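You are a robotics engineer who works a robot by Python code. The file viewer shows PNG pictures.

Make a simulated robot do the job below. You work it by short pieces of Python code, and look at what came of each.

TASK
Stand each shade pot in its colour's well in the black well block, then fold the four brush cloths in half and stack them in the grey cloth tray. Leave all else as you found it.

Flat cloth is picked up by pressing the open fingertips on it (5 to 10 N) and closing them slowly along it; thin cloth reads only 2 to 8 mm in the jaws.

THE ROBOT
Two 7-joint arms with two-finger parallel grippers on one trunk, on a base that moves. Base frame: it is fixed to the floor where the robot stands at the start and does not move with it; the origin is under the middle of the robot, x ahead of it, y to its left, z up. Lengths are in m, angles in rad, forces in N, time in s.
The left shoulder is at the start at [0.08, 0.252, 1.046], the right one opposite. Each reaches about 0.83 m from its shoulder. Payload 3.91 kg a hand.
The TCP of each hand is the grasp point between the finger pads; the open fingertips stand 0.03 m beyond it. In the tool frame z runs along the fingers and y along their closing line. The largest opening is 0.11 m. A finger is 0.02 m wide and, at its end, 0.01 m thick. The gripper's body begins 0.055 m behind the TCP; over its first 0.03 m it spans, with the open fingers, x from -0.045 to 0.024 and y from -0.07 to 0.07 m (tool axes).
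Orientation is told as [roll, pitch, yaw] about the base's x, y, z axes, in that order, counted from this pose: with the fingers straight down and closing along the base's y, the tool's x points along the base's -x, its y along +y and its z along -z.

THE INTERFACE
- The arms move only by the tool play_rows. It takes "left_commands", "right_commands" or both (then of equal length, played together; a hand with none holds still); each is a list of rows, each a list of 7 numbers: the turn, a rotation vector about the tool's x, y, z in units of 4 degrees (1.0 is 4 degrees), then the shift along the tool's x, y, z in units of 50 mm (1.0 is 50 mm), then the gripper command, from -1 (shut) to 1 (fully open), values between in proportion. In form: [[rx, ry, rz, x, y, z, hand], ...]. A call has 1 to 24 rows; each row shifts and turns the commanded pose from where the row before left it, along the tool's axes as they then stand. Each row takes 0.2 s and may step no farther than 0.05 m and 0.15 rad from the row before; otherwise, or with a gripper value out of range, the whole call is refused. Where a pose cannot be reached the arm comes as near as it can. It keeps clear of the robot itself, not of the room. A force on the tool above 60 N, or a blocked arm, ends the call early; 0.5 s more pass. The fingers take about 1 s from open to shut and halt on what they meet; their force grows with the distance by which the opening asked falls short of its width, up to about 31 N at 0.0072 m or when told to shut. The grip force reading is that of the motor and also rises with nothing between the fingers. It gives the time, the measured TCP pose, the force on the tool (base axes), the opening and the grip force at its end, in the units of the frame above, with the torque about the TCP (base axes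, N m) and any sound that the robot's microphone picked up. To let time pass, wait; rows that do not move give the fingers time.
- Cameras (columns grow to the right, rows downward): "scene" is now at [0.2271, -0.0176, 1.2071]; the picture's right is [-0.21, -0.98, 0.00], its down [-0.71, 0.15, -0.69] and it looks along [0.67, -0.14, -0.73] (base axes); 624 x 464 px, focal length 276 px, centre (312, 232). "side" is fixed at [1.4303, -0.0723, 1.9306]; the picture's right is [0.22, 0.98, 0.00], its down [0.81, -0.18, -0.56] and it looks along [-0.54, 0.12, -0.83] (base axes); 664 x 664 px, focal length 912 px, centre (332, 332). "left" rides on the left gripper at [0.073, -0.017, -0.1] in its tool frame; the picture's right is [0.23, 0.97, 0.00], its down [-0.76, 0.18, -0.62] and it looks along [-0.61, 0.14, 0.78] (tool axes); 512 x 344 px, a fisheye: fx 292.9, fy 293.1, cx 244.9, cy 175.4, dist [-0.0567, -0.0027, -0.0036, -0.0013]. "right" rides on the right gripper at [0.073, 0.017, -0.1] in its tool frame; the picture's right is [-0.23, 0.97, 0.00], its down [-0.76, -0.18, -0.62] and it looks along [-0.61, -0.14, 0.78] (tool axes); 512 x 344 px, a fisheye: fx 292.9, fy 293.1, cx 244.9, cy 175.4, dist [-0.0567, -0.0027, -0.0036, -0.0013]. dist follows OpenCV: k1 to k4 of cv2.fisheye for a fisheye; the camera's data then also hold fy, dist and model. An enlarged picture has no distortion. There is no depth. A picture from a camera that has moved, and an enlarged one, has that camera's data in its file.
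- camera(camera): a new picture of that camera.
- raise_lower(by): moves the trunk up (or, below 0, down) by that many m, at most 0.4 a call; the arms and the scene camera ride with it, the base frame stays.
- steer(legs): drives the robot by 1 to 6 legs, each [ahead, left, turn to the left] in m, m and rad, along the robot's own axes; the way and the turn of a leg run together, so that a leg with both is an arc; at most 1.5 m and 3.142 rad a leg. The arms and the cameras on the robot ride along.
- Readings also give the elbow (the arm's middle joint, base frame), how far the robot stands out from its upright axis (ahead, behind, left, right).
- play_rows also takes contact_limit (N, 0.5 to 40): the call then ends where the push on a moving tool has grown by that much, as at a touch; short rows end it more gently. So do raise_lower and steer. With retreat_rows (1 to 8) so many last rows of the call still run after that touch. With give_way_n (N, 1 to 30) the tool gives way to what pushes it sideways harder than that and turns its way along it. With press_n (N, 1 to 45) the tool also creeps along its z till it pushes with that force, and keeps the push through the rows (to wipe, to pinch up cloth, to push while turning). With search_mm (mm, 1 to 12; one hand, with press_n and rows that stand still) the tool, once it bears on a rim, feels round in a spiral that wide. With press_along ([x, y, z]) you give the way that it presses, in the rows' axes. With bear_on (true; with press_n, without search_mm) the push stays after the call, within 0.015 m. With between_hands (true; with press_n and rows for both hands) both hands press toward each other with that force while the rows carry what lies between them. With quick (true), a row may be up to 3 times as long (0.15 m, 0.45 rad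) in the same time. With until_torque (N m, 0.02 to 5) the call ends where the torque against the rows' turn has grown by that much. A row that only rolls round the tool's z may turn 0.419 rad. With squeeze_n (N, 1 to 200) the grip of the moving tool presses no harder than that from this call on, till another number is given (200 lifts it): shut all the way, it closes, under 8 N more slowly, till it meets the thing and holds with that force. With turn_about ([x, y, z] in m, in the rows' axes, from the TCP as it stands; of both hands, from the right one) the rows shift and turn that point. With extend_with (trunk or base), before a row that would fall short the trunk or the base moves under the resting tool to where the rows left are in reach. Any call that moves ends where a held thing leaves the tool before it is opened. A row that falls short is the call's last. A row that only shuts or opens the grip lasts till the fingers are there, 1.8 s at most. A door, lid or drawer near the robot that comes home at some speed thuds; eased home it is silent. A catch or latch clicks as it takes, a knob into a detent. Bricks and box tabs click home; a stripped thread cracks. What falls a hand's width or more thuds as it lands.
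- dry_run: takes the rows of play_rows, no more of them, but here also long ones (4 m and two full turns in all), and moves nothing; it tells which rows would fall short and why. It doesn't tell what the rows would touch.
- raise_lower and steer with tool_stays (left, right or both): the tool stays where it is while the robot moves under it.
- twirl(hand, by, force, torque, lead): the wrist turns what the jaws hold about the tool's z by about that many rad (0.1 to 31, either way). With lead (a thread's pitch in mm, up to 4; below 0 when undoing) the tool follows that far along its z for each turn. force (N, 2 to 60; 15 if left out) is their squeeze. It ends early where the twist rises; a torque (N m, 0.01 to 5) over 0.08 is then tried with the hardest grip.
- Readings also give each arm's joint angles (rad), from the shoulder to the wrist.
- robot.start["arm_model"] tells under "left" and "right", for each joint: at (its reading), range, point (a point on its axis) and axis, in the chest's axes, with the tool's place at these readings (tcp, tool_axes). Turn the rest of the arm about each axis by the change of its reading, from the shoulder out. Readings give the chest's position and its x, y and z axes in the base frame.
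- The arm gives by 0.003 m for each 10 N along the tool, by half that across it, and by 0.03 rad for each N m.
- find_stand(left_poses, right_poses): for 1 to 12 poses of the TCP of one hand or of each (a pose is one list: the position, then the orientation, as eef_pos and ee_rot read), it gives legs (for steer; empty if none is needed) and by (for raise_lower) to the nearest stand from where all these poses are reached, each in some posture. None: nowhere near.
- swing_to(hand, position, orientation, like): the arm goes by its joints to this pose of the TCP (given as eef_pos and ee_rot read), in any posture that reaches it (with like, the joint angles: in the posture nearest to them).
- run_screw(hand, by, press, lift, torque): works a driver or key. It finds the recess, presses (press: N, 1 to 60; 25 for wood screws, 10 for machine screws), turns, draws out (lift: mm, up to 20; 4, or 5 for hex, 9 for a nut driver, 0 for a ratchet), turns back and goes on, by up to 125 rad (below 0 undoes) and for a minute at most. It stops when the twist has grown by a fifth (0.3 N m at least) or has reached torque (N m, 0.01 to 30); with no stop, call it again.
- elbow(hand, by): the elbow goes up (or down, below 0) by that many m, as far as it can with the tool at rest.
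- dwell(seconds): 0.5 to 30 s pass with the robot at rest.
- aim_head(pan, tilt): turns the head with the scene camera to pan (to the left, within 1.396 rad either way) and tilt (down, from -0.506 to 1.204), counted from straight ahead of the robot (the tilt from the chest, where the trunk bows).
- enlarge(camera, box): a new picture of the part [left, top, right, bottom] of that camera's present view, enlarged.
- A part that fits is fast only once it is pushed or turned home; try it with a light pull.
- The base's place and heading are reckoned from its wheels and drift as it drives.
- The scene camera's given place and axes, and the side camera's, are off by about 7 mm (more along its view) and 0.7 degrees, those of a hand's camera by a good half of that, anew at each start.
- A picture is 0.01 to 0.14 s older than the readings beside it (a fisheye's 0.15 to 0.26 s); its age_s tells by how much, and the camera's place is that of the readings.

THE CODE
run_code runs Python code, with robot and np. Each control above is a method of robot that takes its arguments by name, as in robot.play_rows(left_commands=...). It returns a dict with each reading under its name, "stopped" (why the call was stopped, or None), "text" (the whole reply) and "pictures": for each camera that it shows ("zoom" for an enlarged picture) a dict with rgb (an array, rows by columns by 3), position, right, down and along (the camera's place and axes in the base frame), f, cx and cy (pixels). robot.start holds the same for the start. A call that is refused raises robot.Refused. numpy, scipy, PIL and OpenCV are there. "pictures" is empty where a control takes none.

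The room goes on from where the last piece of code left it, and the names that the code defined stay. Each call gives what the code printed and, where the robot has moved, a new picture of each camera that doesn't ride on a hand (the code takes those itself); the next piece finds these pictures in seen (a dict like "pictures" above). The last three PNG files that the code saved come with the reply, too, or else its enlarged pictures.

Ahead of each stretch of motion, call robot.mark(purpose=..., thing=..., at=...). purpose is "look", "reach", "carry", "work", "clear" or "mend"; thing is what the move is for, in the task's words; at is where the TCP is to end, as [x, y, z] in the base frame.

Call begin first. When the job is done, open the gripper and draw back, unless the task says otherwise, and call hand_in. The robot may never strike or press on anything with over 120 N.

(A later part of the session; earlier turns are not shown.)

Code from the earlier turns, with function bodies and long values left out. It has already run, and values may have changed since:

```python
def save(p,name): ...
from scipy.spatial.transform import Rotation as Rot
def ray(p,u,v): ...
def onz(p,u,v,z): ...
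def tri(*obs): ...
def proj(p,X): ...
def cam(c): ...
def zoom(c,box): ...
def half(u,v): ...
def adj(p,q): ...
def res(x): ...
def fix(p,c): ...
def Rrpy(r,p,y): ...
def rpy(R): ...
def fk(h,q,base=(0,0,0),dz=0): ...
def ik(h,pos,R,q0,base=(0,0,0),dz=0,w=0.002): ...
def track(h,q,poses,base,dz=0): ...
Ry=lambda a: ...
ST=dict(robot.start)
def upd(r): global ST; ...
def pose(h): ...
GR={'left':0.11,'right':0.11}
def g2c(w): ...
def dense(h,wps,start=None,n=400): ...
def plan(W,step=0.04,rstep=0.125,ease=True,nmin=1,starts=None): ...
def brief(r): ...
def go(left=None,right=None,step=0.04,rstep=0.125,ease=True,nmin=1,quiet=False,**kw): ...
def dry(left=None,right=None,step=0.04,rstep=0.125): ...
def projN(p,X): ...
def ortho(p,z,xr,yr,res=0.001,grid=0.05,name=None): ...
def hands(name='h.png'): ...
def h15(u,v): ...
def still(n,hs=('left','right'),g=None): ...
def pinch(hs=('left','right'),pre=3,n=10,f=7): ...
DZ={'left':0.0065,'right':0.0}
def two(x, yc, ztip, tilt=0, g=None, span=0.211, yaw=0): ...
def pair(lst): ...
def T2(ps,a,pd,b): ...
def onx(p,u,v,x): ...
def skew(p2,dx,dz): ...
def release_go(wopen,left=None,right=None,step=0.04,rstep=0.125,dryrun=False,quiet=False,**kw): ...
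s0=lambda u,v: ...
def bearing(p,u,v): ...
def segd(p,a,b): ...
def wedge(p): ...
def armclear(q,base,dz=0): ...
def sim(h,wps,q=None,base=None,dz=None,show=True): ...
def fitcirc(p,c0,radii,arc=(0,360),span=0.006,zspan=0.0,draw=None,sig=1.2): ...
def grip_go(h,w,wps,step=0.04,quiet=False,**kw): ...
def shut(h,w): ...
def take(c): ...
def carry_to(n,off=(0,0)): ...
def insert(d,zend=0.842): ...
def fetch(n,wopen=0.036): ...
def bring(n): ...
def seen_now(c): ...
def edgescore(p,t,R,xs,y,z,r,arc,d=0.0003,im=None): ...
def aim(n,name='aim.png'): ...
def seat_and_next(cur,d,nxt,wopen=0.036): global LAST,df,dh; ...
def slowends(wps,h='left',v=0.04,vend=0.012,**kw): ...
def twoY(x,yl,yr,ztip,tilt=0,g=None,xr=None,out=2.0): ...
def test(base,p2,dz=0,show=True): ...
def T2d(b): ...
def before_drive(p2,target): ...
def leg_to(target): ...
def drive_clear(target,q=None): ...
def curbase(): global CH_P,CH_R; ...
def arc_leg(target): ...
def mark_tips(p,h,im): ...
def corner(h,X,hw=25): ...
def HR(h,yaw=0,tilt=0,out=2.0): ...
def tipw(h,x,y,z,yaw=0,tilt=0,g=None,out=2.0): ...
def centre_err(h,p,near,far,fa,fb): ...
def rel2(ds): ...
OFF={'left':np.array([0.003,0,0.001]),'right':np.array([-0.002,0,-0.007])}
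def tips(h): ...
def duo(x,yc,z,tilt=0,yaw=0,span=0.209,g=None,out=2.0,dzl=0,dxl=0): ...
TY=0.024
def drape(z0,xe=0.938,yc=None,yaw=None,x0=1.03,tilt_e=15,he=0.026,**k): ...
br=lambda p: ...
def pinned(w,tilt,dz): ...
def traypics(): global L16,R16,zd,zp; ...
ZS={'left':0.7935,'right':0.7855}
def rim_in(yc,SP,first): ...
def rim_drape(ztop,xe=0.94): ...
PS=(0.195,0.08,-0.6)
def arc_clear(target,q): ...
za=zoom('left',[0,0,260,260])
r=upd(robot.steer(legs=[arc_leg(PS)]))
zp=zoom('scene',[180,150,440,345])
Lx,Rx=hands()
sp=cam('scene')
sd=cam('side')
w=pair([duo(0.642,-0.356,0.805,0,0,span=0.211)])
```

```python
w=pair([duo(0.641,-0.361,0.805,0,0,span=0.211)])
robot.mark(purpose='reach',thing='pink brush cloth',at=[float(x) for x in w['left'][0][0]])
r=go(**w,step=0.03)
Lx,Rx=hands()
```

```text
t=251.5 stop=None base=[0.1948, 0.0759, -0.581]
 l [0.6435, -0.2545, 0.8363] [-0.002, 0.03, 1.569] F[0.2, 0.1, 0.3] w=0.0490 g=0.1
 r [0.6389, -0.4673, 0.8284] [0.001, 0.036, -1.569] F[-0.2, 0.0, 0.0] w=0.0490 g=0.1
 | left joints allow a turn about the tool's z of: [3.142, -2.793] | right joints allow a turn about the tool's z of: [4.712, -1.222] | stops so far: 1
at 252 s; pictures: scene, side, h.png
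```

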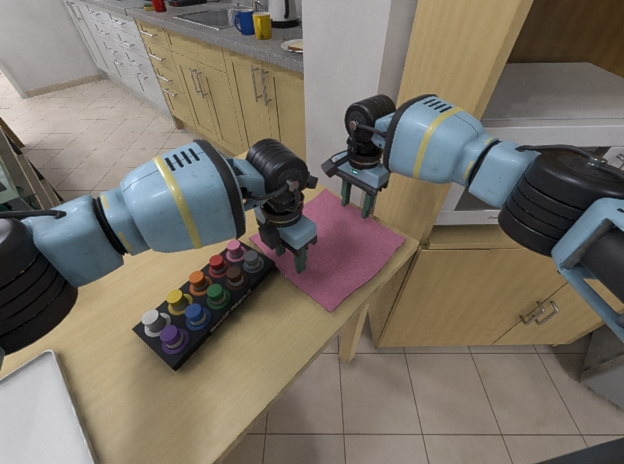

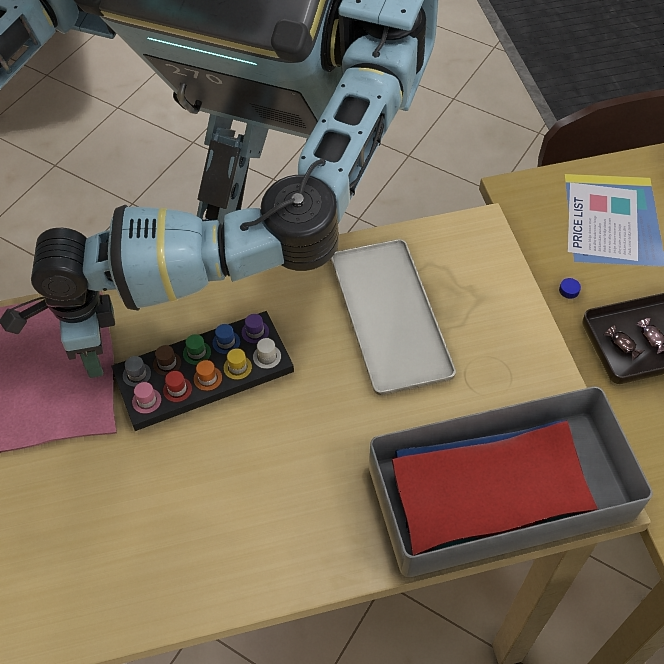

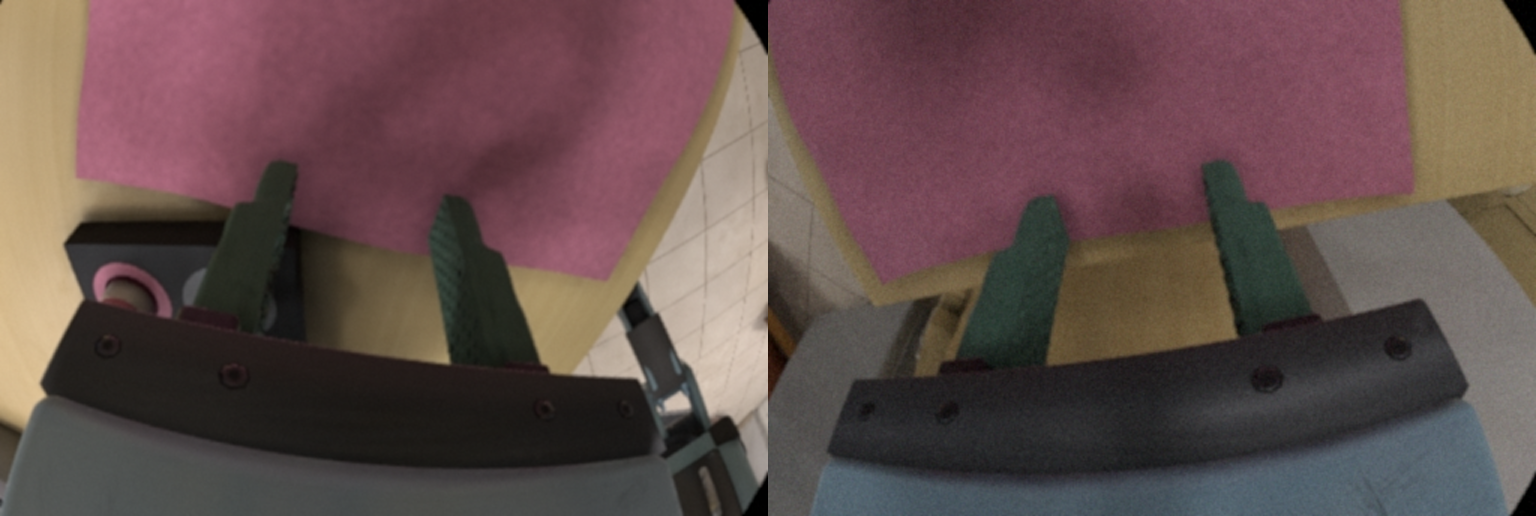

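```python
dl=centre_err('left',Lx,(607,280),(76,177),(298,165),(444,196))
dr_=centre_err('right',Rx,(884,283),(1413,191),(1054,197),(1202,165))
print('block corner',onz(Lx,*h15(300,232),ZS['left']+0.016),onz(Lx,*h15(66,243),ZS['left']+0.016))
```

```text
left corners [array([ 0.5236, -0.2375,  0.7935]), array([ 0.7703, -0.2391,  0.7935])] len 0.2468 fingers [ 0.6464 -0.2649  0.8063] gap 0.0500 tcp [ 0.6435 -0.2545  0.8363] mid-fingers x 0.0005
right corners [array([ 0.5051, -0.4858,  0.7855]), array([ 0.7581, -0.4903,  0.7855])] len 0.2530 fingers [ 0.6379 -0.458   0.7984] gap 0.0520 tcp [ 0.6389 -0.4673  0.8284] mid-fingers x -0.0063
block corner [ 0.6668 -0.2415  0.8095] [ 0.7699 -0.2154  0.8095]
at 252 s; pictures: none, as the robot has not moved
```

```python
tl,Rl=pose('left');tr,Rr=pose('right')
robot.mark(purpose='reach',thing='pink brush cloth',at=[float(tl[0]+dl),float(tl[1]-0.001),0.8255])
r=go(left=[(np.r_[tl[0]+dl,tl[1]-0.001,0.8255],Rl)],right=[(np.r_[tr[0]+dr_,tr[1]-0.0005,0.818],Rr)],nmin=2,contact_limit=6)
r=pinch(pre=4)
Lx,Rx=hands()
```

```text
t=252.4 stop=None base=[0.1948, 0.0758, -0.581]
 l [0.6433, -0.2552, 0.8253] [-0.002, 0.03, 1.569] F[0.0, 0.5, 0.3] w=0.0490 g=0.1
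 r [0.632, -0.4685, 0.8175] [0.002, 0.037, -1.567] F[-0.2, 0.1, 0.3] w=0.0490 g=0.0
 | left joints allow a turn about the tool's z of: [3.142, -2.793] | right joints allow a turn about the tool's z of: [4.712, -1.222] | stops so far: 1
t=260.5 stop=None base=[0.1948, 0.0758, -0.581]
 l [0.6429, -0.2556, 0.8222] [-0.004, 0.039, 1.567] F[-0.9, -0.5, 7.3] w=0.0062 g=9.1
 r [0.6318, -0.4671, 0.8131] [0.009, 0.033, -1.567] F[-0.5, -0.4, 7.0] w=0.0062 g=8.0
 | left joints allow a turn about the tool's z of: [3.142, -2.793] | right joints allow a turn about the tool's z of: [4.712, -1.222] | stops so far: 1
at 261 s; pictures: scene, side, h.png
```

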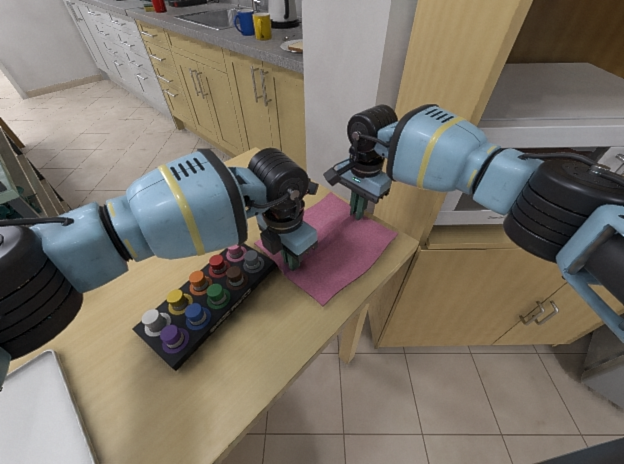

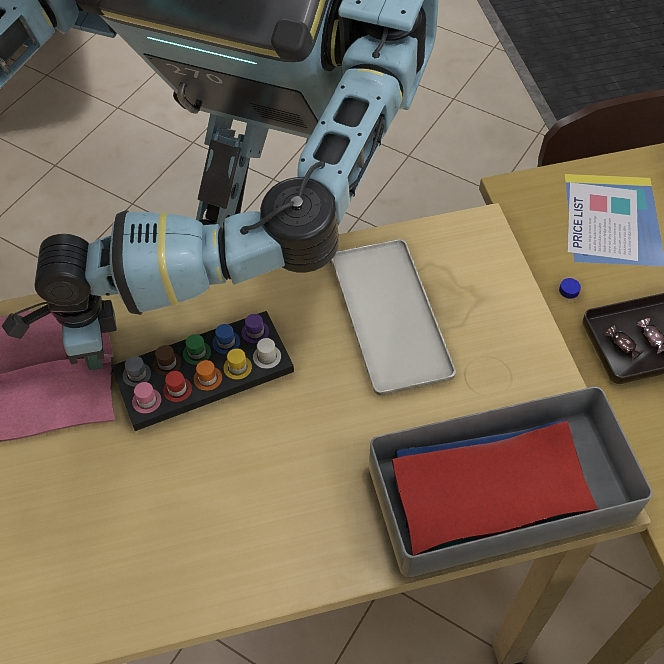

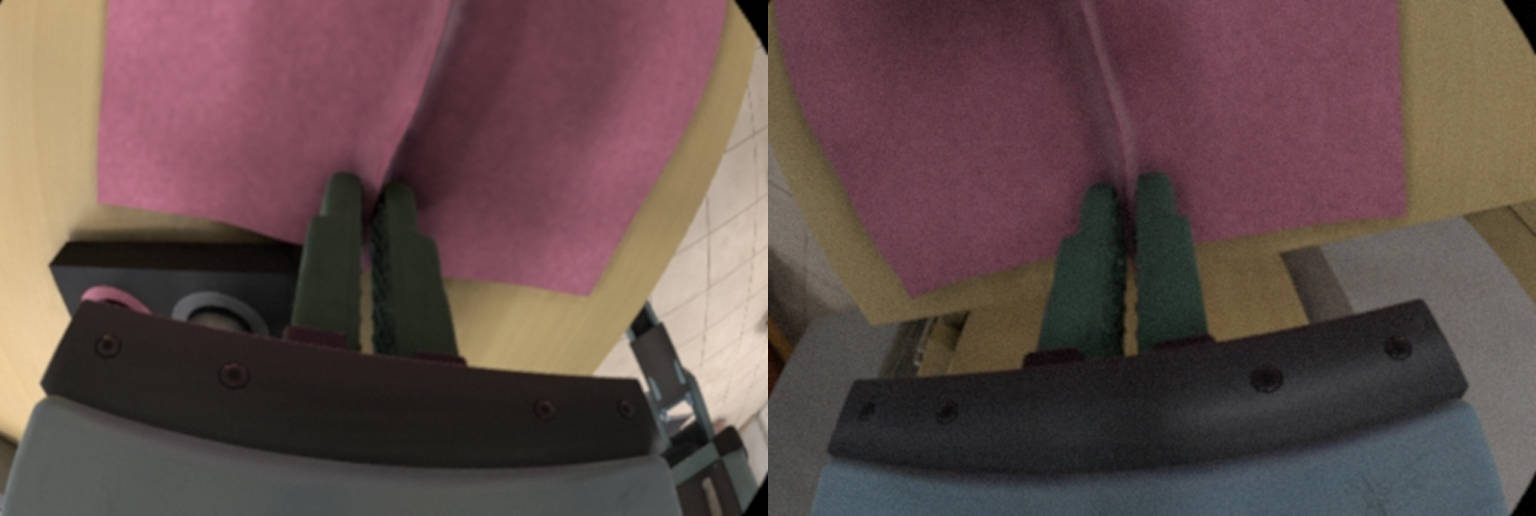

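```python
w=rel2([(0.002,0,0.03),(0.008,-0.002,0.11),(0.018,0.03,0.205)])
q=sim('right',w['right']);sim('left',w['left']);dry(**w,step=0.022)
TB=(0.36,0.0,0.25)
print(arc_leg(TB),arc_clear(TB,q))
SP=float(np.linalg.norm((tips('left')-OFF['left']-tips('right')+OFF['right'])[:2]));print('SP',SP,tips('left'),tips('right'))
M=T2d(TB)@np.linalg.inv(T2d(curbase()[0]))
for h in('left','right'):
    p,R=w[h][-1];print(h,M[:3,:3]@p+M[:3,3],Rot.from_matrix(M[:3,:3]@R).as_euler('xyz'))
```

```text
right [ 0.634 -0.467  0.843] err 0.0000 [ 1.94  0.38 -1.41  0.91 -1.72  1.55 -1.63] elbow [ 0.327 -0.427  1.042] clear min 0.117 end 0.117
right [ 0.64  -0.469  0.923] err 0.0000 [ 2.07  0.36 -1.38  0.88 -1.68  1.68 -1.64] elbow [ 0.335 -0.424  1.082] clear min 0.117 end 0.118
right [ 0.65  -0.437  1.018] err 0.0000 [ 2.21  0.28 -1.34  0.83 -1.63  1.82 -1.6 ] elbow [ 0.352 -0.405  1.131] clear min 0.123 end 0.146
left [ 0.645 -0.256  0.852] err 0.0000 [ 2.    0.07 -1.56  1.22 -1.68  1.5   0.16] elbow [0.664 0.06  1.055] 
left [ 0.651 -0.258  0.932] err 0.0000 [ 2.12  0.06 -1.49  1.19 -1.6   1.62  0.14] elbow [0.664 0.057 1.097] 
left [ 0.661 -0.226  1.027] err 0.0000 [ 2.26  0.14 -1.4   1.25 -1.49  1.76  0.14] elbow [0.675 0.082 1.145] 
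11 rows: every row is in reach
[0.1805817128759575, -0.048944509096861585, 0.831] [0.146, 0.167, 0.18, 0.198, 0.238, 0.277, 0.308, 0.331, 0.345]
SP 0.2094235821534508 [ 0.643  -0.2568  0.7922] [ 0.6321 -0.4661  0.7831]
left [0.8968 0.1411 1.0272] [-3.1376 -0.039  -0.7436]
right [ 1.0456 -0.0097  1.0181] [ 3.1326 -0.033   2.4056]
at 261 s; pictures: scene, side
```

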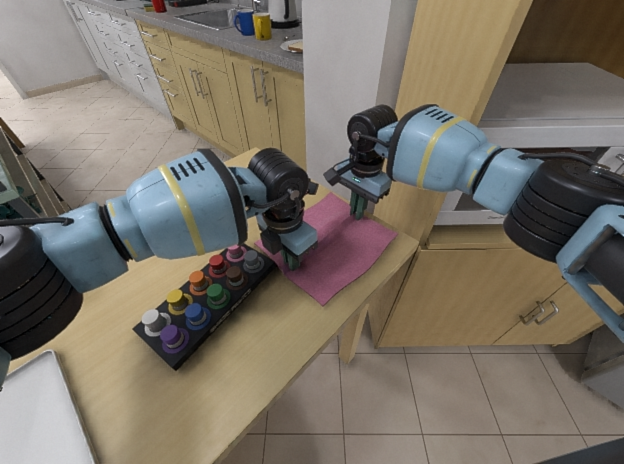

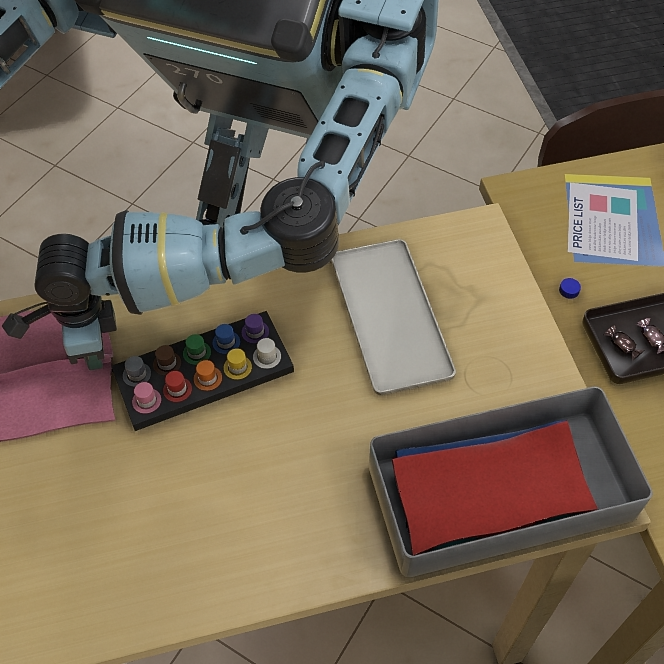

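```python
w=rel2([(0.001,-0.001,0.03),(0.005,-0.002,0.11),(0.014,0.006,0.207)])
q=sim('right',w['right'])
robot.mark(purpose='work',thing='pink brush cloth (fold in half)',at=[float(x) for x in w['left'][-1][0]])
r=go(**w,step=0.022)
Lx,Rx=hands()
print(arc_clear(TB,np.array(ST['right_joint angles'])))
```

```text
right [ 0.633 -0.468  0.843] err 0.0000 [ 1.94  0.38 -1.41  0.92 -1.72  1.55 -1.63] elbow [ 0.326 -0.427  1.041] clear min 0.116 end 0.116
right [ 0.637 -0.469  0.923] err 0.0000 [ 2.06  0.37 -1.38  0.9  -1.68  1.68 -1.63] elbow [ 0.332 -0.427  1.081] clear min 0.115 end 0.116
right [ 0.646 -0.461  1.02 ] err 0.0000 [ 2.23  0.28 -1.35  0.75 -1.64  1.82 -1.68] elbow [ 0.352 -0.404  1.135] clear min 0.118 end 0.132
t=263.2 stop=None base=[0.1948, 0.0758, -0.581]
 l [0.6582, -0.2505, 1.0268] [-0.004, 0.036, 1.567] F[0.0, 0.2, 0.1] w=0.0046 g=31.0
 r [0.6475, -0.4622, 1.0158] [0.002, 0.032, -1.574] F[0.0, 0.3, -0.3] w=0.0046 g=30.9
 | left joints allow a turn about the tool's z of: [2.967, -2.967] | right joints allow a turn about the tool's z of: [4.712, -1.222] | stops so far: 1
[0.132, 0.16, 0.18, 0.201, 0.241, 0.279, 0.309, 0.331, 0.345]
at 263 s; pictures: scene, side, h.png
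```

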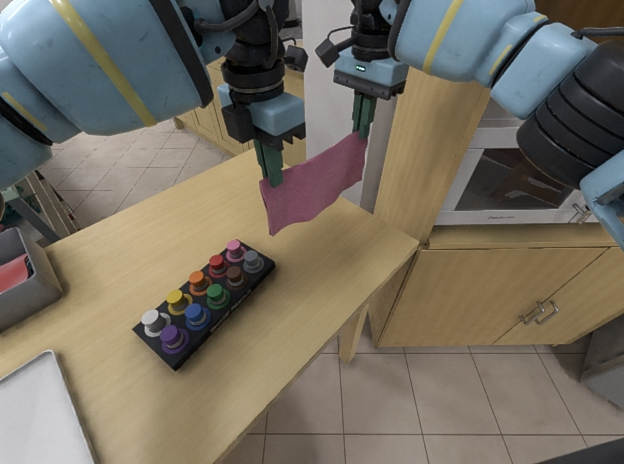

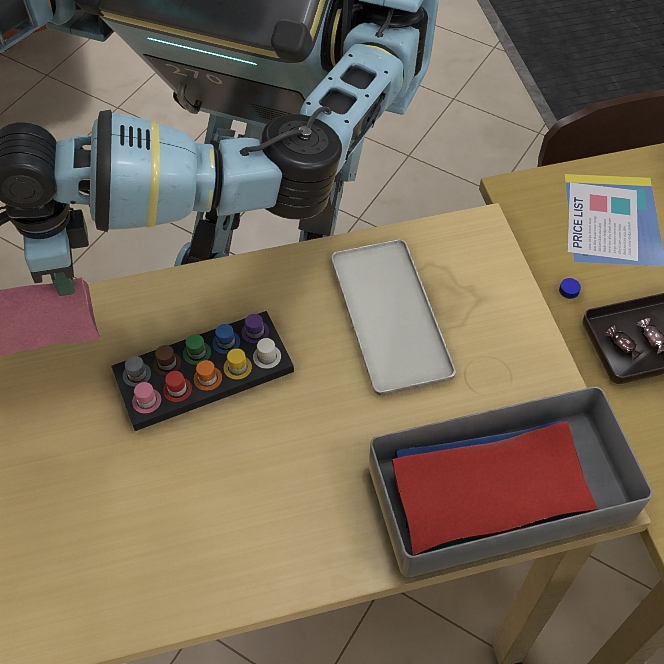

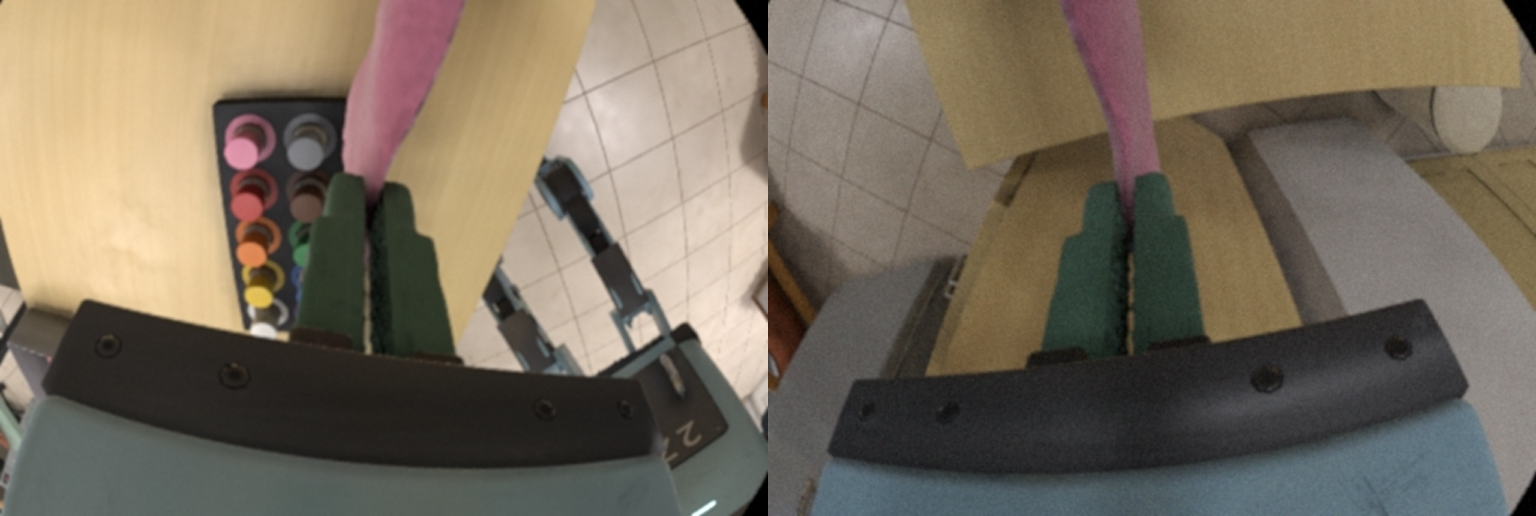

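```python
M=T2d(TB)@np.linalg.inv(T2d(curbase()[0]))
tl,_=pose('left')
robot.mark(purpose='carry',thing='pink brush cloth',at=[float(x) for x in M[:3,:3]@tl+M[:3,3]])
r=upd(robot.steer(legs=[arc_leg(TB)]));brief(r)
Lx,Rx=hands()
zp=zoom('scene',[130,160,320,290]);save(br(zp),'zp.png')
```

```text
t=266.3 stop=None base=[0.362, 0.0, 0.259]
 l [0.9171, 0.1314, 1.0267] [0.0, 0.031, 2.416] F[-0.5, 0.1, 0.0] w=0.0044 g=31.2
 r [1.0679, -0.0171, 1.0158] [0.004, 0.033, -0.728] F[0.0, -0.2, -0.1] w=0.0041 g=31.2
 | stops so far: 1
at 267 s; pictures: scene, side, h.png, zp.png
```

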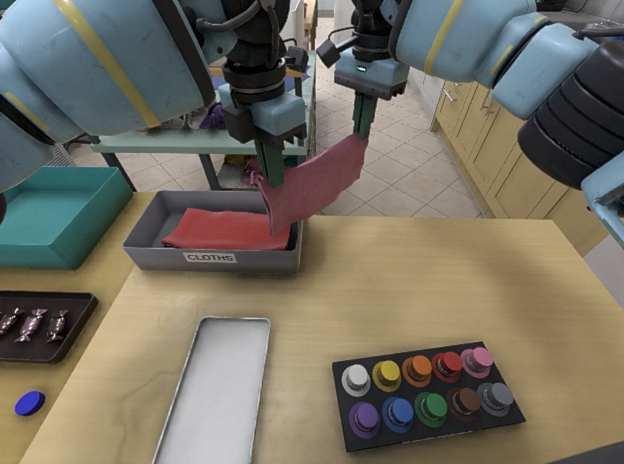

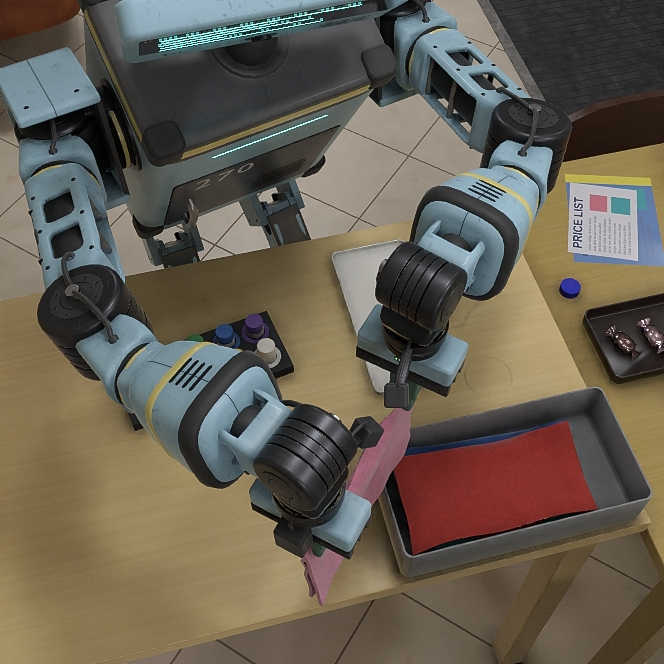

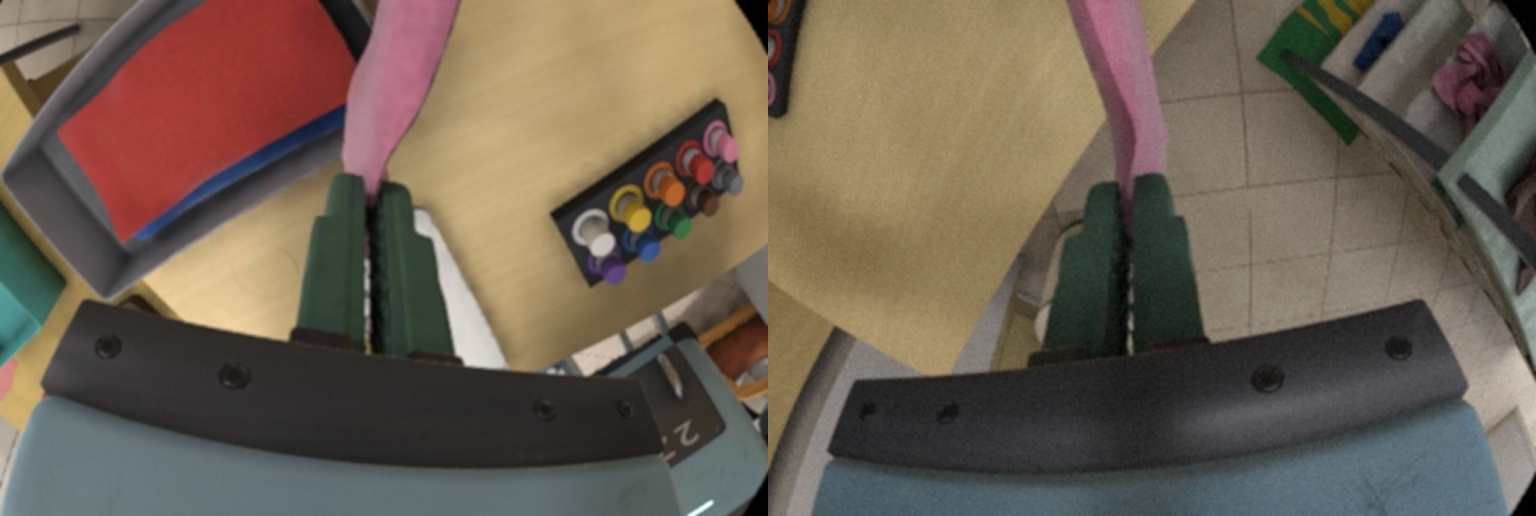

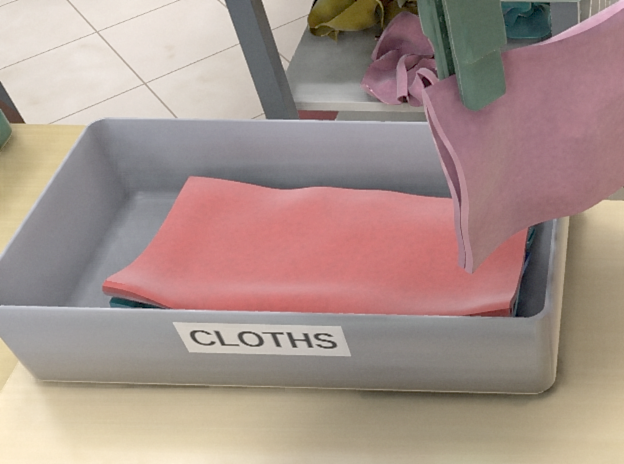

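```python
zf=fix(zp,'S')
for n,a in(('near L',(5,307)),('near R',(520,319)),('far L',(110,119)),('far R',(420,122)),('right rim',(556,260)),('left rim',(45,195))):
    print(n,onz(zf,*a,0.861))
for n,a in(('red nearL',(103,289)),('red farL',(190,177)),('red nearR',(511,305)),('red far mid',(440,196)),('red R',(527,230))):
    print(n,onz(zf,*a,0.822))
sd=fix(cam('side'),'D')
for n,a in(('nL',(568,423)),('fL',(596,508)),('nR',(393,459)),('fR',(414,553))): print('side red',n,onz(sd,*a,0.822))
for n,a in(('near rim',(450,421)),('near rim',(580,391)),('far rim',(430,563)),('far rim',(630,503))): print('side',n,onz(sd,*a,0.861))
for n,a in(('fL',(58,130)),('nL',(122,241))): print('leftcam red',n,onz(Lx,*h15(*a),0.822))
for n,a in(('corner fL',(5,175)),('corner nL',(105,292)),('near',(335,150))): print('leftcam rim',n,onz(Lx,*h15(*a),0.861))
print(tips('left'),tips('right'))
```

```text
near L [0.885  0.4028 0.861 ]
near R [0.892  0.1125 0.861 ]
far L [1.0521 0.4148 0.861 ]
far R [1.0599 0.2009 0.861 ]
right rim [0.9372 0.0966 0.861 ]
left rim [0.9755 0.4237 0.861 ]
red nearL [0.933  0.3836 0.822 ]
red farL [1.0384 0.3669 0.822 ]
red nearR [0.9338 0.1256 0.822 ]
red far mid [1.0283 0.1867 0.822 ]
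red R [0.9988 0.123  0.822 ]
side red nL [0.9079 0.3792 0.822 ]
side red fL [1.0343 0.369  0.822 ]
side red nR [0.9075 0.1297 0.822 ]
side red fR [1.0405 0.1216 0.822 ]
side near rim [0.8885 0.2112 0.861 ]
side near rim [0.8833 0.3972 0.861 ]
side far rim [1.0706 0.1304 0.861 ]
side far rim [1.0514 0.3978 0.861 ]
leftcam red fL [1.0439 0.3726 0.822 ]
leftcam red nL [0.9185 0.3945 0.822 ]
leftcam rim corner fL [1.053  0.4278 0.861 ]
leftcam rim corner nL [0.8978 0.4207 0.861 ]
leftcam rim near [0.8994 0.1644 0.861 ]
[0.9178 0.1308 0.9967] [ 1.0672 -0.0164  0.9858]
at 269 s; pictures: none, as the robot has not moved
```

```python
a=tips('left')-OFF['left'];b=tips('right')-OFF['right'];print(a,b,np.linalg.norm(a-b),np.arctan2(-(a-b)[0],(a-b)[1]))
yc=0.249;SP=0.2095;k=dict(span=SP)
wc=pair([duo(1.02,0.10,1.003,11,0.54,**k),duo(1.048,0.155,1.005,24,0.27,**k),duo(1.075,0.21,0.998,35,0.08,**k),duo(1.088,yc-0.006,0.98,39,TY,**k),duo(1.09,yc,0.955,40,TY,**k)])
dry(**wc,step=0.028,rstep=0.09)
q=sim('left',wc['left']);q=sim('right',wc['right'])
rows=plan(wc,0.028,0.09)
# spacing along the way
P={}
for h in('left','right'):
    p,R=pose(h);o=[]
    for rw in rows[h+'_commands']:
        p=p+R@(np.array(rw[3:6])*0.05);R=R@Rot.from_rotvec(np.array(rw[:3])*np.radians(4)).as_matrix();o.append(p+R@[0,0,0.03]-OFF[h])
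    P[h]=np.array(o)
print(np.round(np.linalg.norm(P['left']-P['right'],axis=1),4))
```

```text
[0.9148 0.1308 0.9957] [ 1.0692 -0.0164  0.9928] 0.21333166608230347 0.8096341593455005
15 rows: every row is in reach
left [0.964 0.188 1.033] err 0.0000 [ 2.29  0.09 -1.46  1.05 -1.64  1.68 -0.34] elbow [0.683 0.35  1.155] 
left [1.011 0.254 1.033] err 0.0000 [ 2.28  0.22 -1.49  1.08 -1.77  1.46 -0.7 ] elbow [0.671 0.389 1.148] 
left [1.052 0.314 1.024] err 0.0000 [ 2.22  0.32 -1.48  1.04 -1.84  1.2  -1.  ] elbow [0.659 0.422 1.128] 
left [1.07  0.348 1.004] err 0.0000 [ 2.16  0.36 -1.46  0.99 -1.84  1.07 -1.15] elbow [0.655 0.433 1.11 ] 
left [1.071 0.354 0.979] err 0.0000 [ 2.12  0.38 -1.47  1.   -1.86  1.01 -1.14] elbow [0.652 0.438 1.096] 
right [1.067 0.006 1.025] err 0.0000 [ 2.2   0.36 -1.31  0.99 -1.69  1.67 -1.23] elbow [ 0.831 -0.228  1.126] clear min 0.349 end 0.349
right [1.062 0.05  1.025] err 0.0000 [ 2.18  0.37 -1.34  1.21 -1.88  1.52 -0.77] elbow [ 0.831 -0.23   1.119] clear min 0.349 end 0.349
right [1.064 0.103 1.016] err 0.0000 [ 2.17  0.25 -1.42  1.22 -2.11  1.46 -0.44] elbow [ 0.83  -0.188  1.115] clear min 0.349 end 0.349
right [1.07  0.137 0.996] err 0.0000 [ 2.15  0.14 -1.46  1.12 -2.21  1.42 -0.35] elbow [ 0.825 -0.152  1.107] clear min 0.349 end 0.349
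right [1.071 0.143 0.971] err 0.0000 [ 2.11  0.13 -1.49  1.11 -2.25  1.38 -0.32] elbow [ 0.824 -0.148  1.093] clear min 0.349 end 0.349
[0.2125 0.2111 0.21   0.2094 0.2096 0.2093 0.209  0.2091 0.2097 0.2097
 0.2094 0.2096 0.2095 0.2095 0.2095]
at 269 s; pictures: scene, side
```

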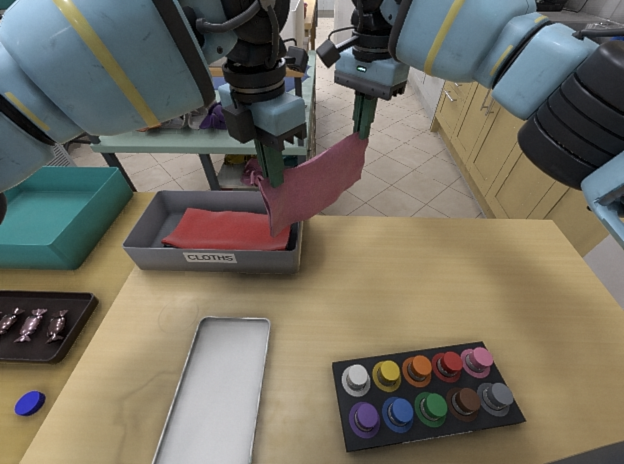

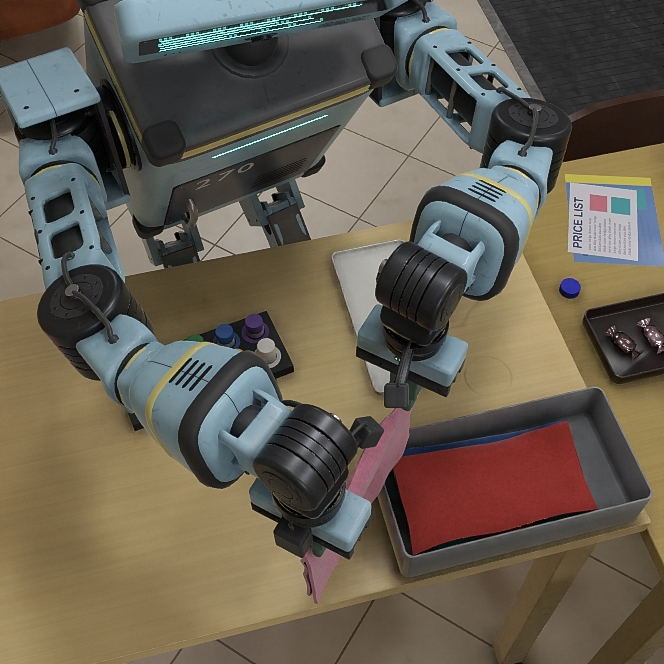

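```python
robot.mark(purpose='carry',thing='pink brush cloth',at=[float(x) for x in wc['left'][-1][0]])
r=go(**wc,step=0.028,rstep=0.09)
traypics()
```

```text
t=272.2 stop=None base=[0.3623, -0.0001, 0.259]
 l [1.072, 0.3538, 0.9779] [-0.698, 0.026, 1.572] F[-0.6, 0.4, -0.3] w=0.0039 g=31.4
 r [1.0713, 0.1431, 0.9701] [0.701, 0.024, -1.524] F[0.0, -0.1, -0.2] w=0.0039 g=31.3
 | left joints allow a turn about the tool's z of: [1.745, -4.538] | right joints allow a turn about the tool's z of: [3.665, -2.793] | stops so far: 1
at 273 s; pictures: scene, side, zp.png, zd.png, h.png
```

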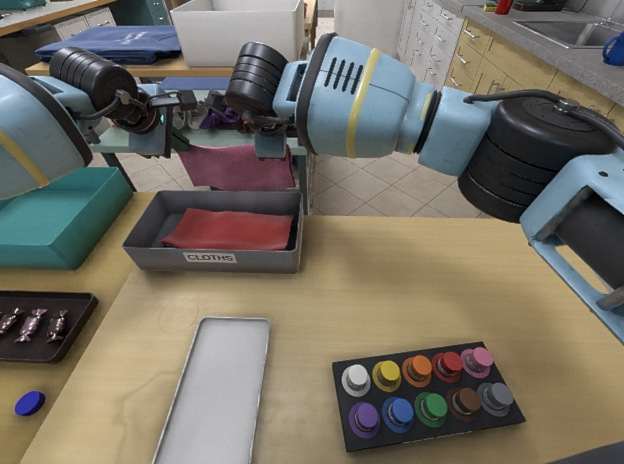

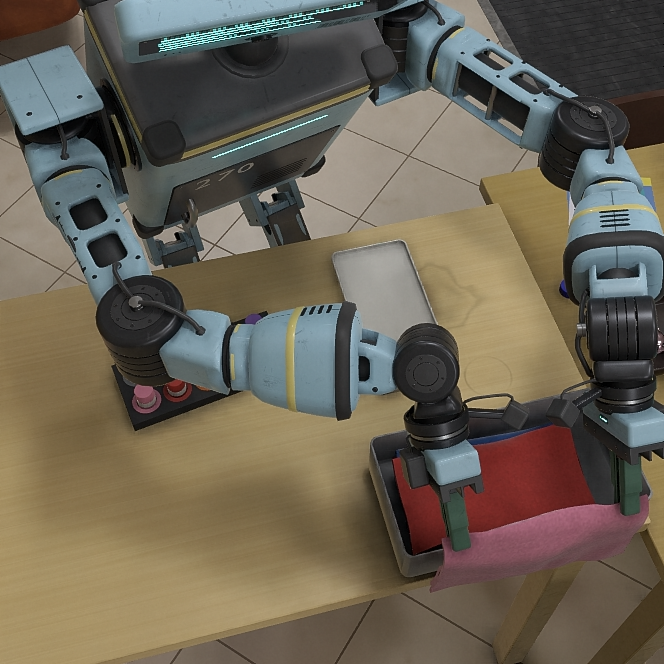

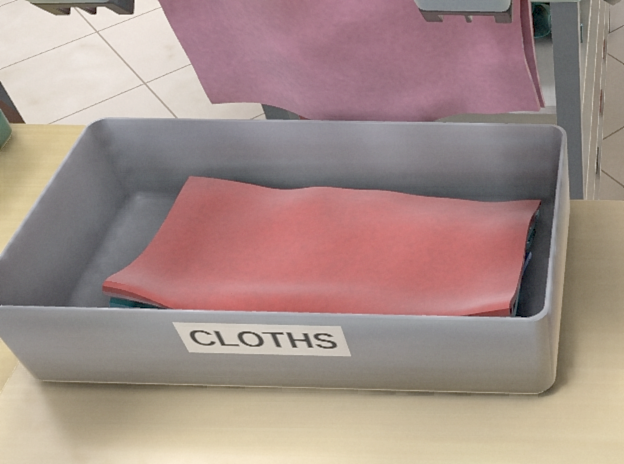

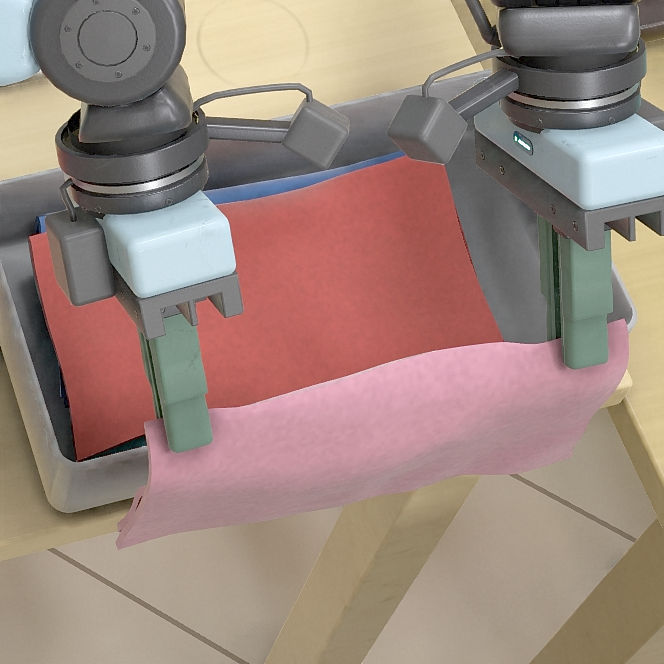

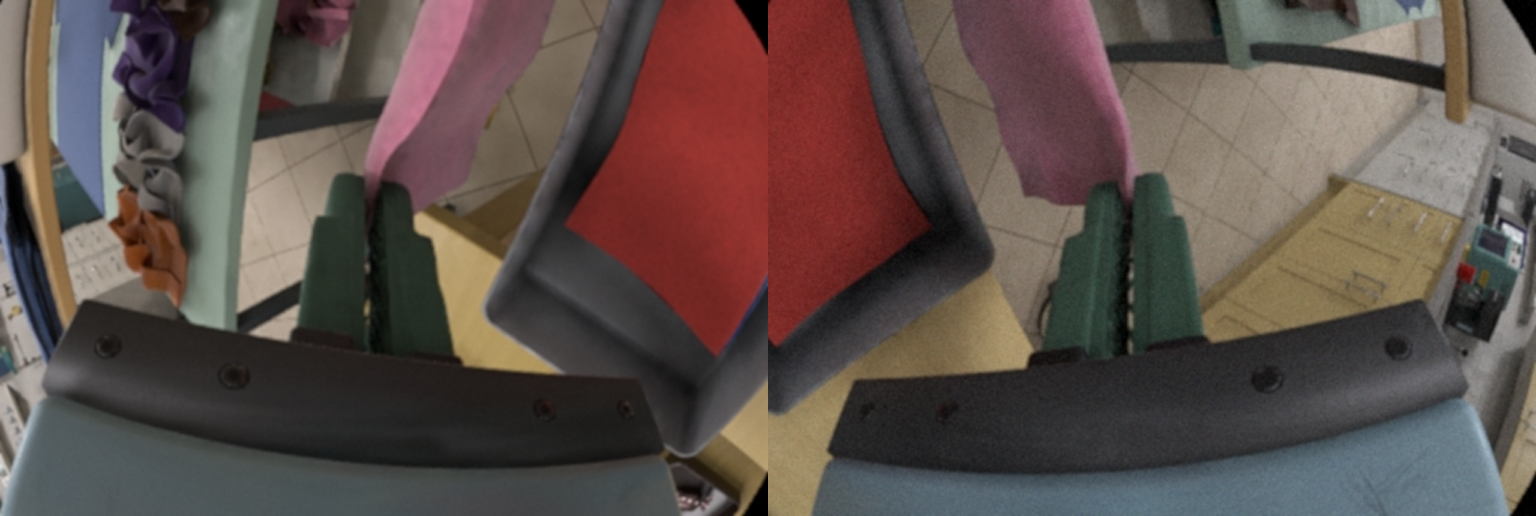

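```python
zt=0.820
wd=pair([duo(1.08,yc,0.922,39,TY,**k),duo(1.05,yc,0.901,37,TY,**k),duo(1.012,yc,0.886,34,TY,**k),duo(0.978,yc,zt+0.06,30,TY,**k),duo(0.953,yc,zt+0.046,25,TY,**k),duo(0.929,yc,zt+0.027,19,TY,**k)])
dry(**wd,step=0.014)
robot.mark(purpose='carry',thing='pink brush cloth onto the stack in the grey cloth tray',at=[float(x) for x in wd['left'][-1][0]])
r=go(**wd,step=0.014)
traypics()
```

```text
16 rows: every row is in reach
t=276.9 stop=None base=[0.3623, 0.0, 0.259]
 l [0.9203, 0.3547, 0.8772] [-0.333, 0.035, 1.581] F[-0.4, 0.4, 0.3] w=0.0039 g=30.9
 r [0.9197, 0.1435, 0.8694] [0.326, 0.037, -1.538] F[0.0, 0.3, 0.0] w=0.0039 g=31.1
 | left joints allow a turn about the tool's z of: [2.094, -4.014] | right joints allow a turn about the tool's z of: [3.491, -2.967] | stops so far: 1
at 277 s; pictures: scene, side, zp.png, zd.png, h.png
```

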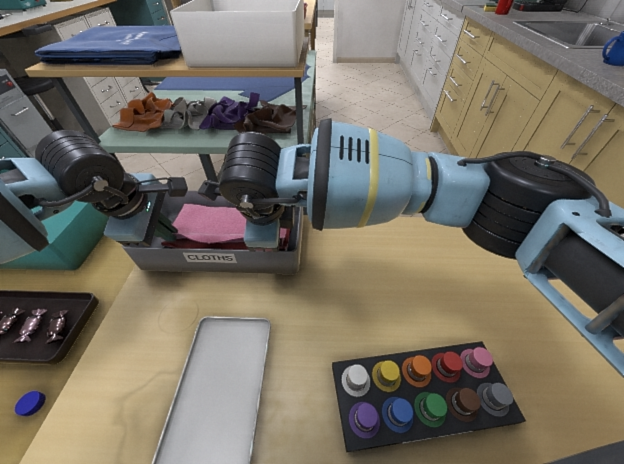

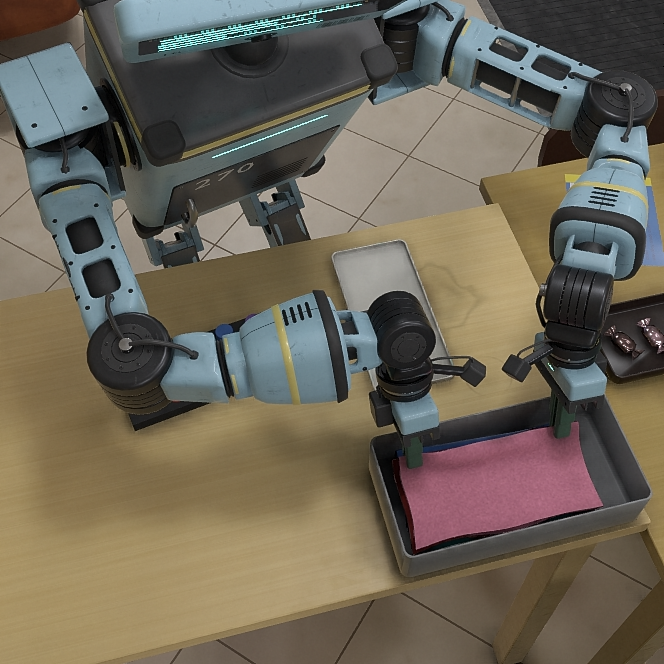

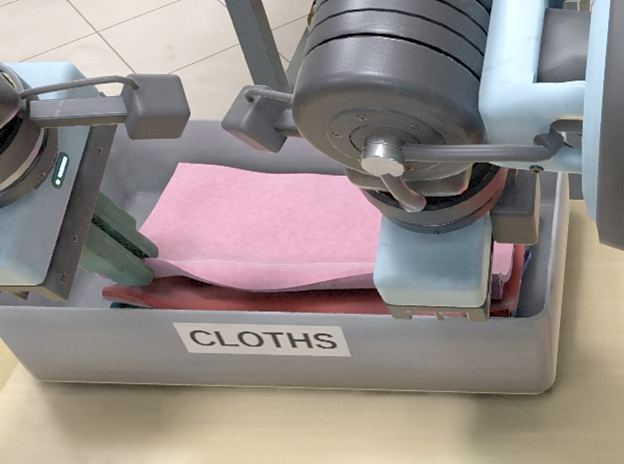

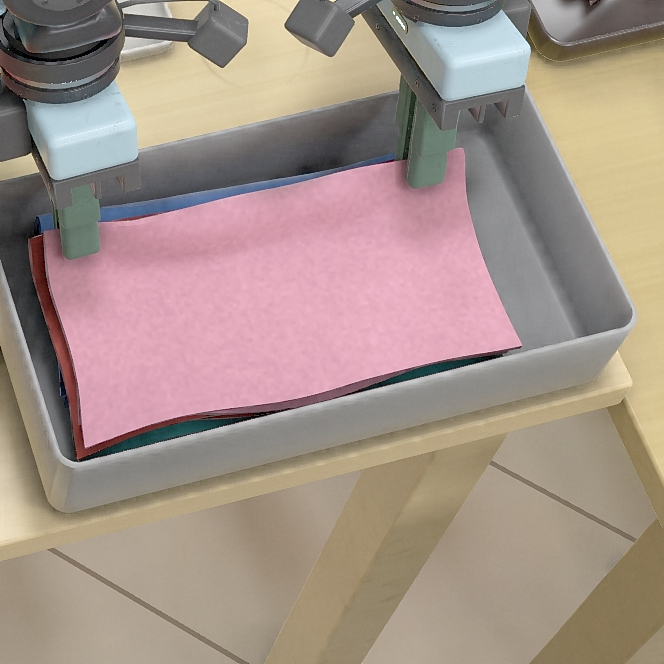

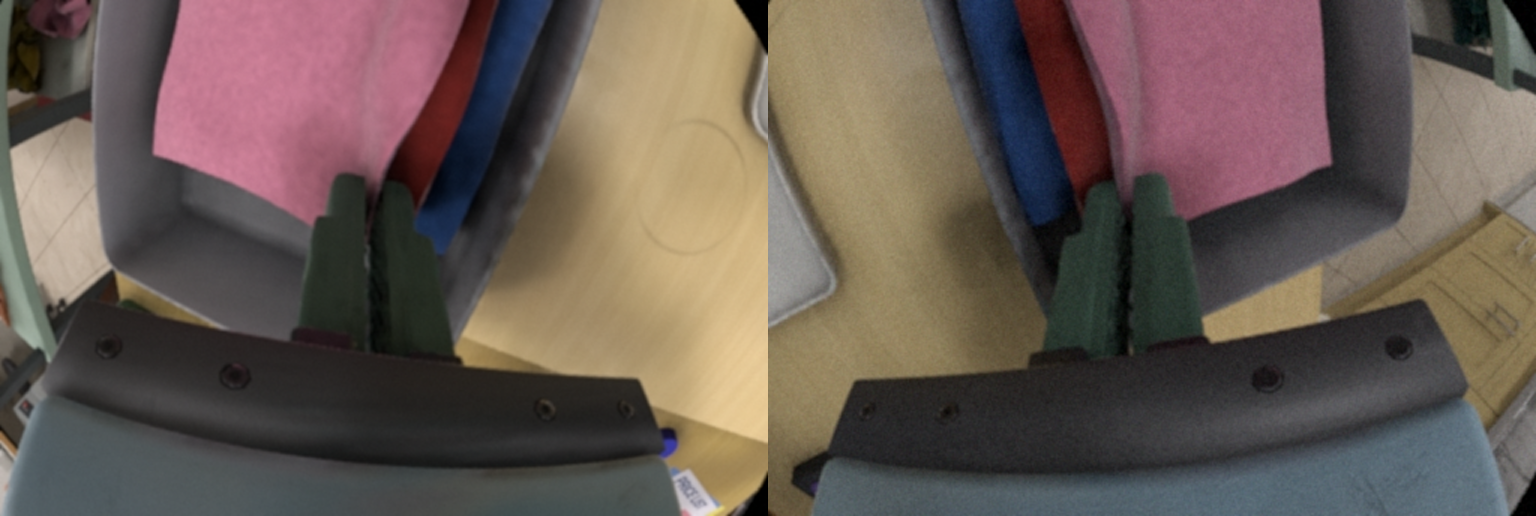

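```python
wr=pair([duo(0.924,yc,0.878,16,TY,span=SP,g=0.018),duo(0.90,yc-0.005,0.94,14,0.05,span=0.24,g=0.05),duo(0.79,0.20,1.02,10,0.15,span=0.44,g=0.11)])
print(release_go(0.016,**wr,step=0.035,rstep=0.1,dryrun=True))
q=sim('left',wr['left']);q=sim('right',wr['right'])
```

```text
11 every row is in reach
True
left [0.916 0.355 0.908] err 0.0000 [ 2.09  0.66 -1.54  1.52 -1.72  1.34 -0.93] elbow [0.594 0.509 1.085] 
left [0.89  0.365 0.97 ] err 0.0000 [ 2.19  0.71 -1.5   1.59 -1.63  1.48 -0.91] elbow [0.578 0.522 1.114] 
left [0.755 0.418 1.051] err 0.0000 [ 2.35  1.05 -1.41  1.93 -1.42  1.72 -0.78] elbow [0.474 0.576 1.139] 
right [0.916 0.143 0.9  ] err 0.0000 [ 1.98  0.19 -1.43  1.49 -1.98  1.63 -0.08] elbow [ 0.827 -0.17   1.052] clear min 0.349 end 0.349
right [0.897 0.123 0.962] err 0.0000 [ 2.06  0.24 -1.34  1.59 -1.86  1.74 -0.07] elbow [ 0.831 -0.187  1.081] clear min 0.349 end 0.349
right [ 0.816 -0.019  1.043] err 0.0000 [ 2.13  0.62 -1.13  2.1  -1.5   1.92  0.01] elbow [ 0.821 -0.313  1.109] clear min 0.334 end 0.334
at 277 s; pictures: scene, side
```

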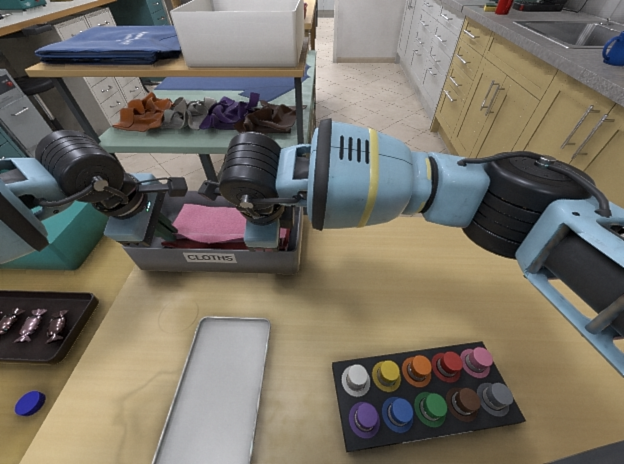

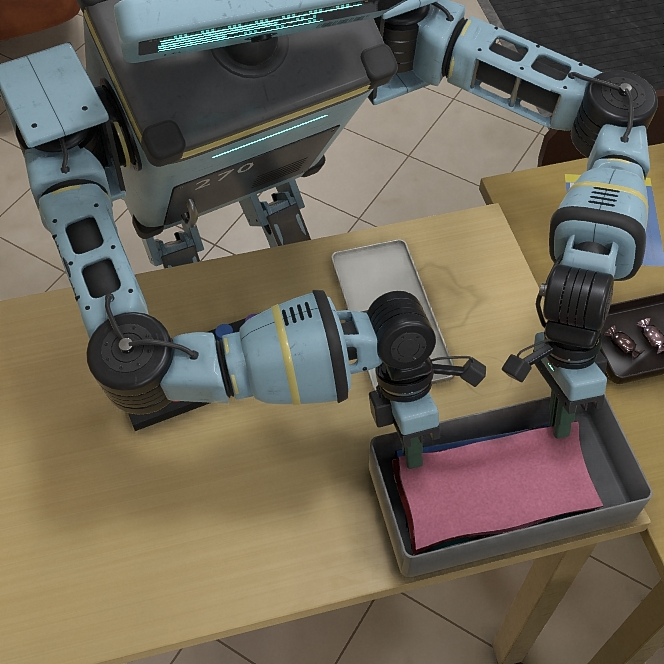

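```python
wr=pair([duo(0.924,yc,0.878,16,TY,span=SP,g=0.018),duo(0.90,yc-0.005,0.94,14,0.04,span=0.24,g=0.05),duo(0.81,0.195,1.02,10,0.08,span=0.42,g=0.11)])
assert release_go(0.016,**wr,step=0.033,rstep=0.1,dryrun=True)
robot.mark(purpose='clear',thing='pink brush cloth',at=[float(x) for x in wr['left'][-1][0]])
r=release_go(0.016,**wr,step=0.033,rstep=0.1)
traypics()
```

```text
11 every row is in reach
t=279.8 stop=None base=[0.3624, 0.0, 0.259]
 l [0.7907, 0.4053, 1.0504] [-0.178, 0.038, 1.642] F[-0.2, 0.5, 0.2] w=0.1079 g=0.0
 r [0.8194, -0.0163, 1.0427] [0.18, 0.035, -1.482] F[-0.3, 0.0, -0.2] w=0.1079 g=0.1
 | left joints allow a turn about the tool's z of: [2.094, -3.84] | right joints allow a turn about the tool's z of: [2.967, -2.967] | stops so far: 1
at 280 s; pictures: scene, side, zp.png, zd.png, h.png
```

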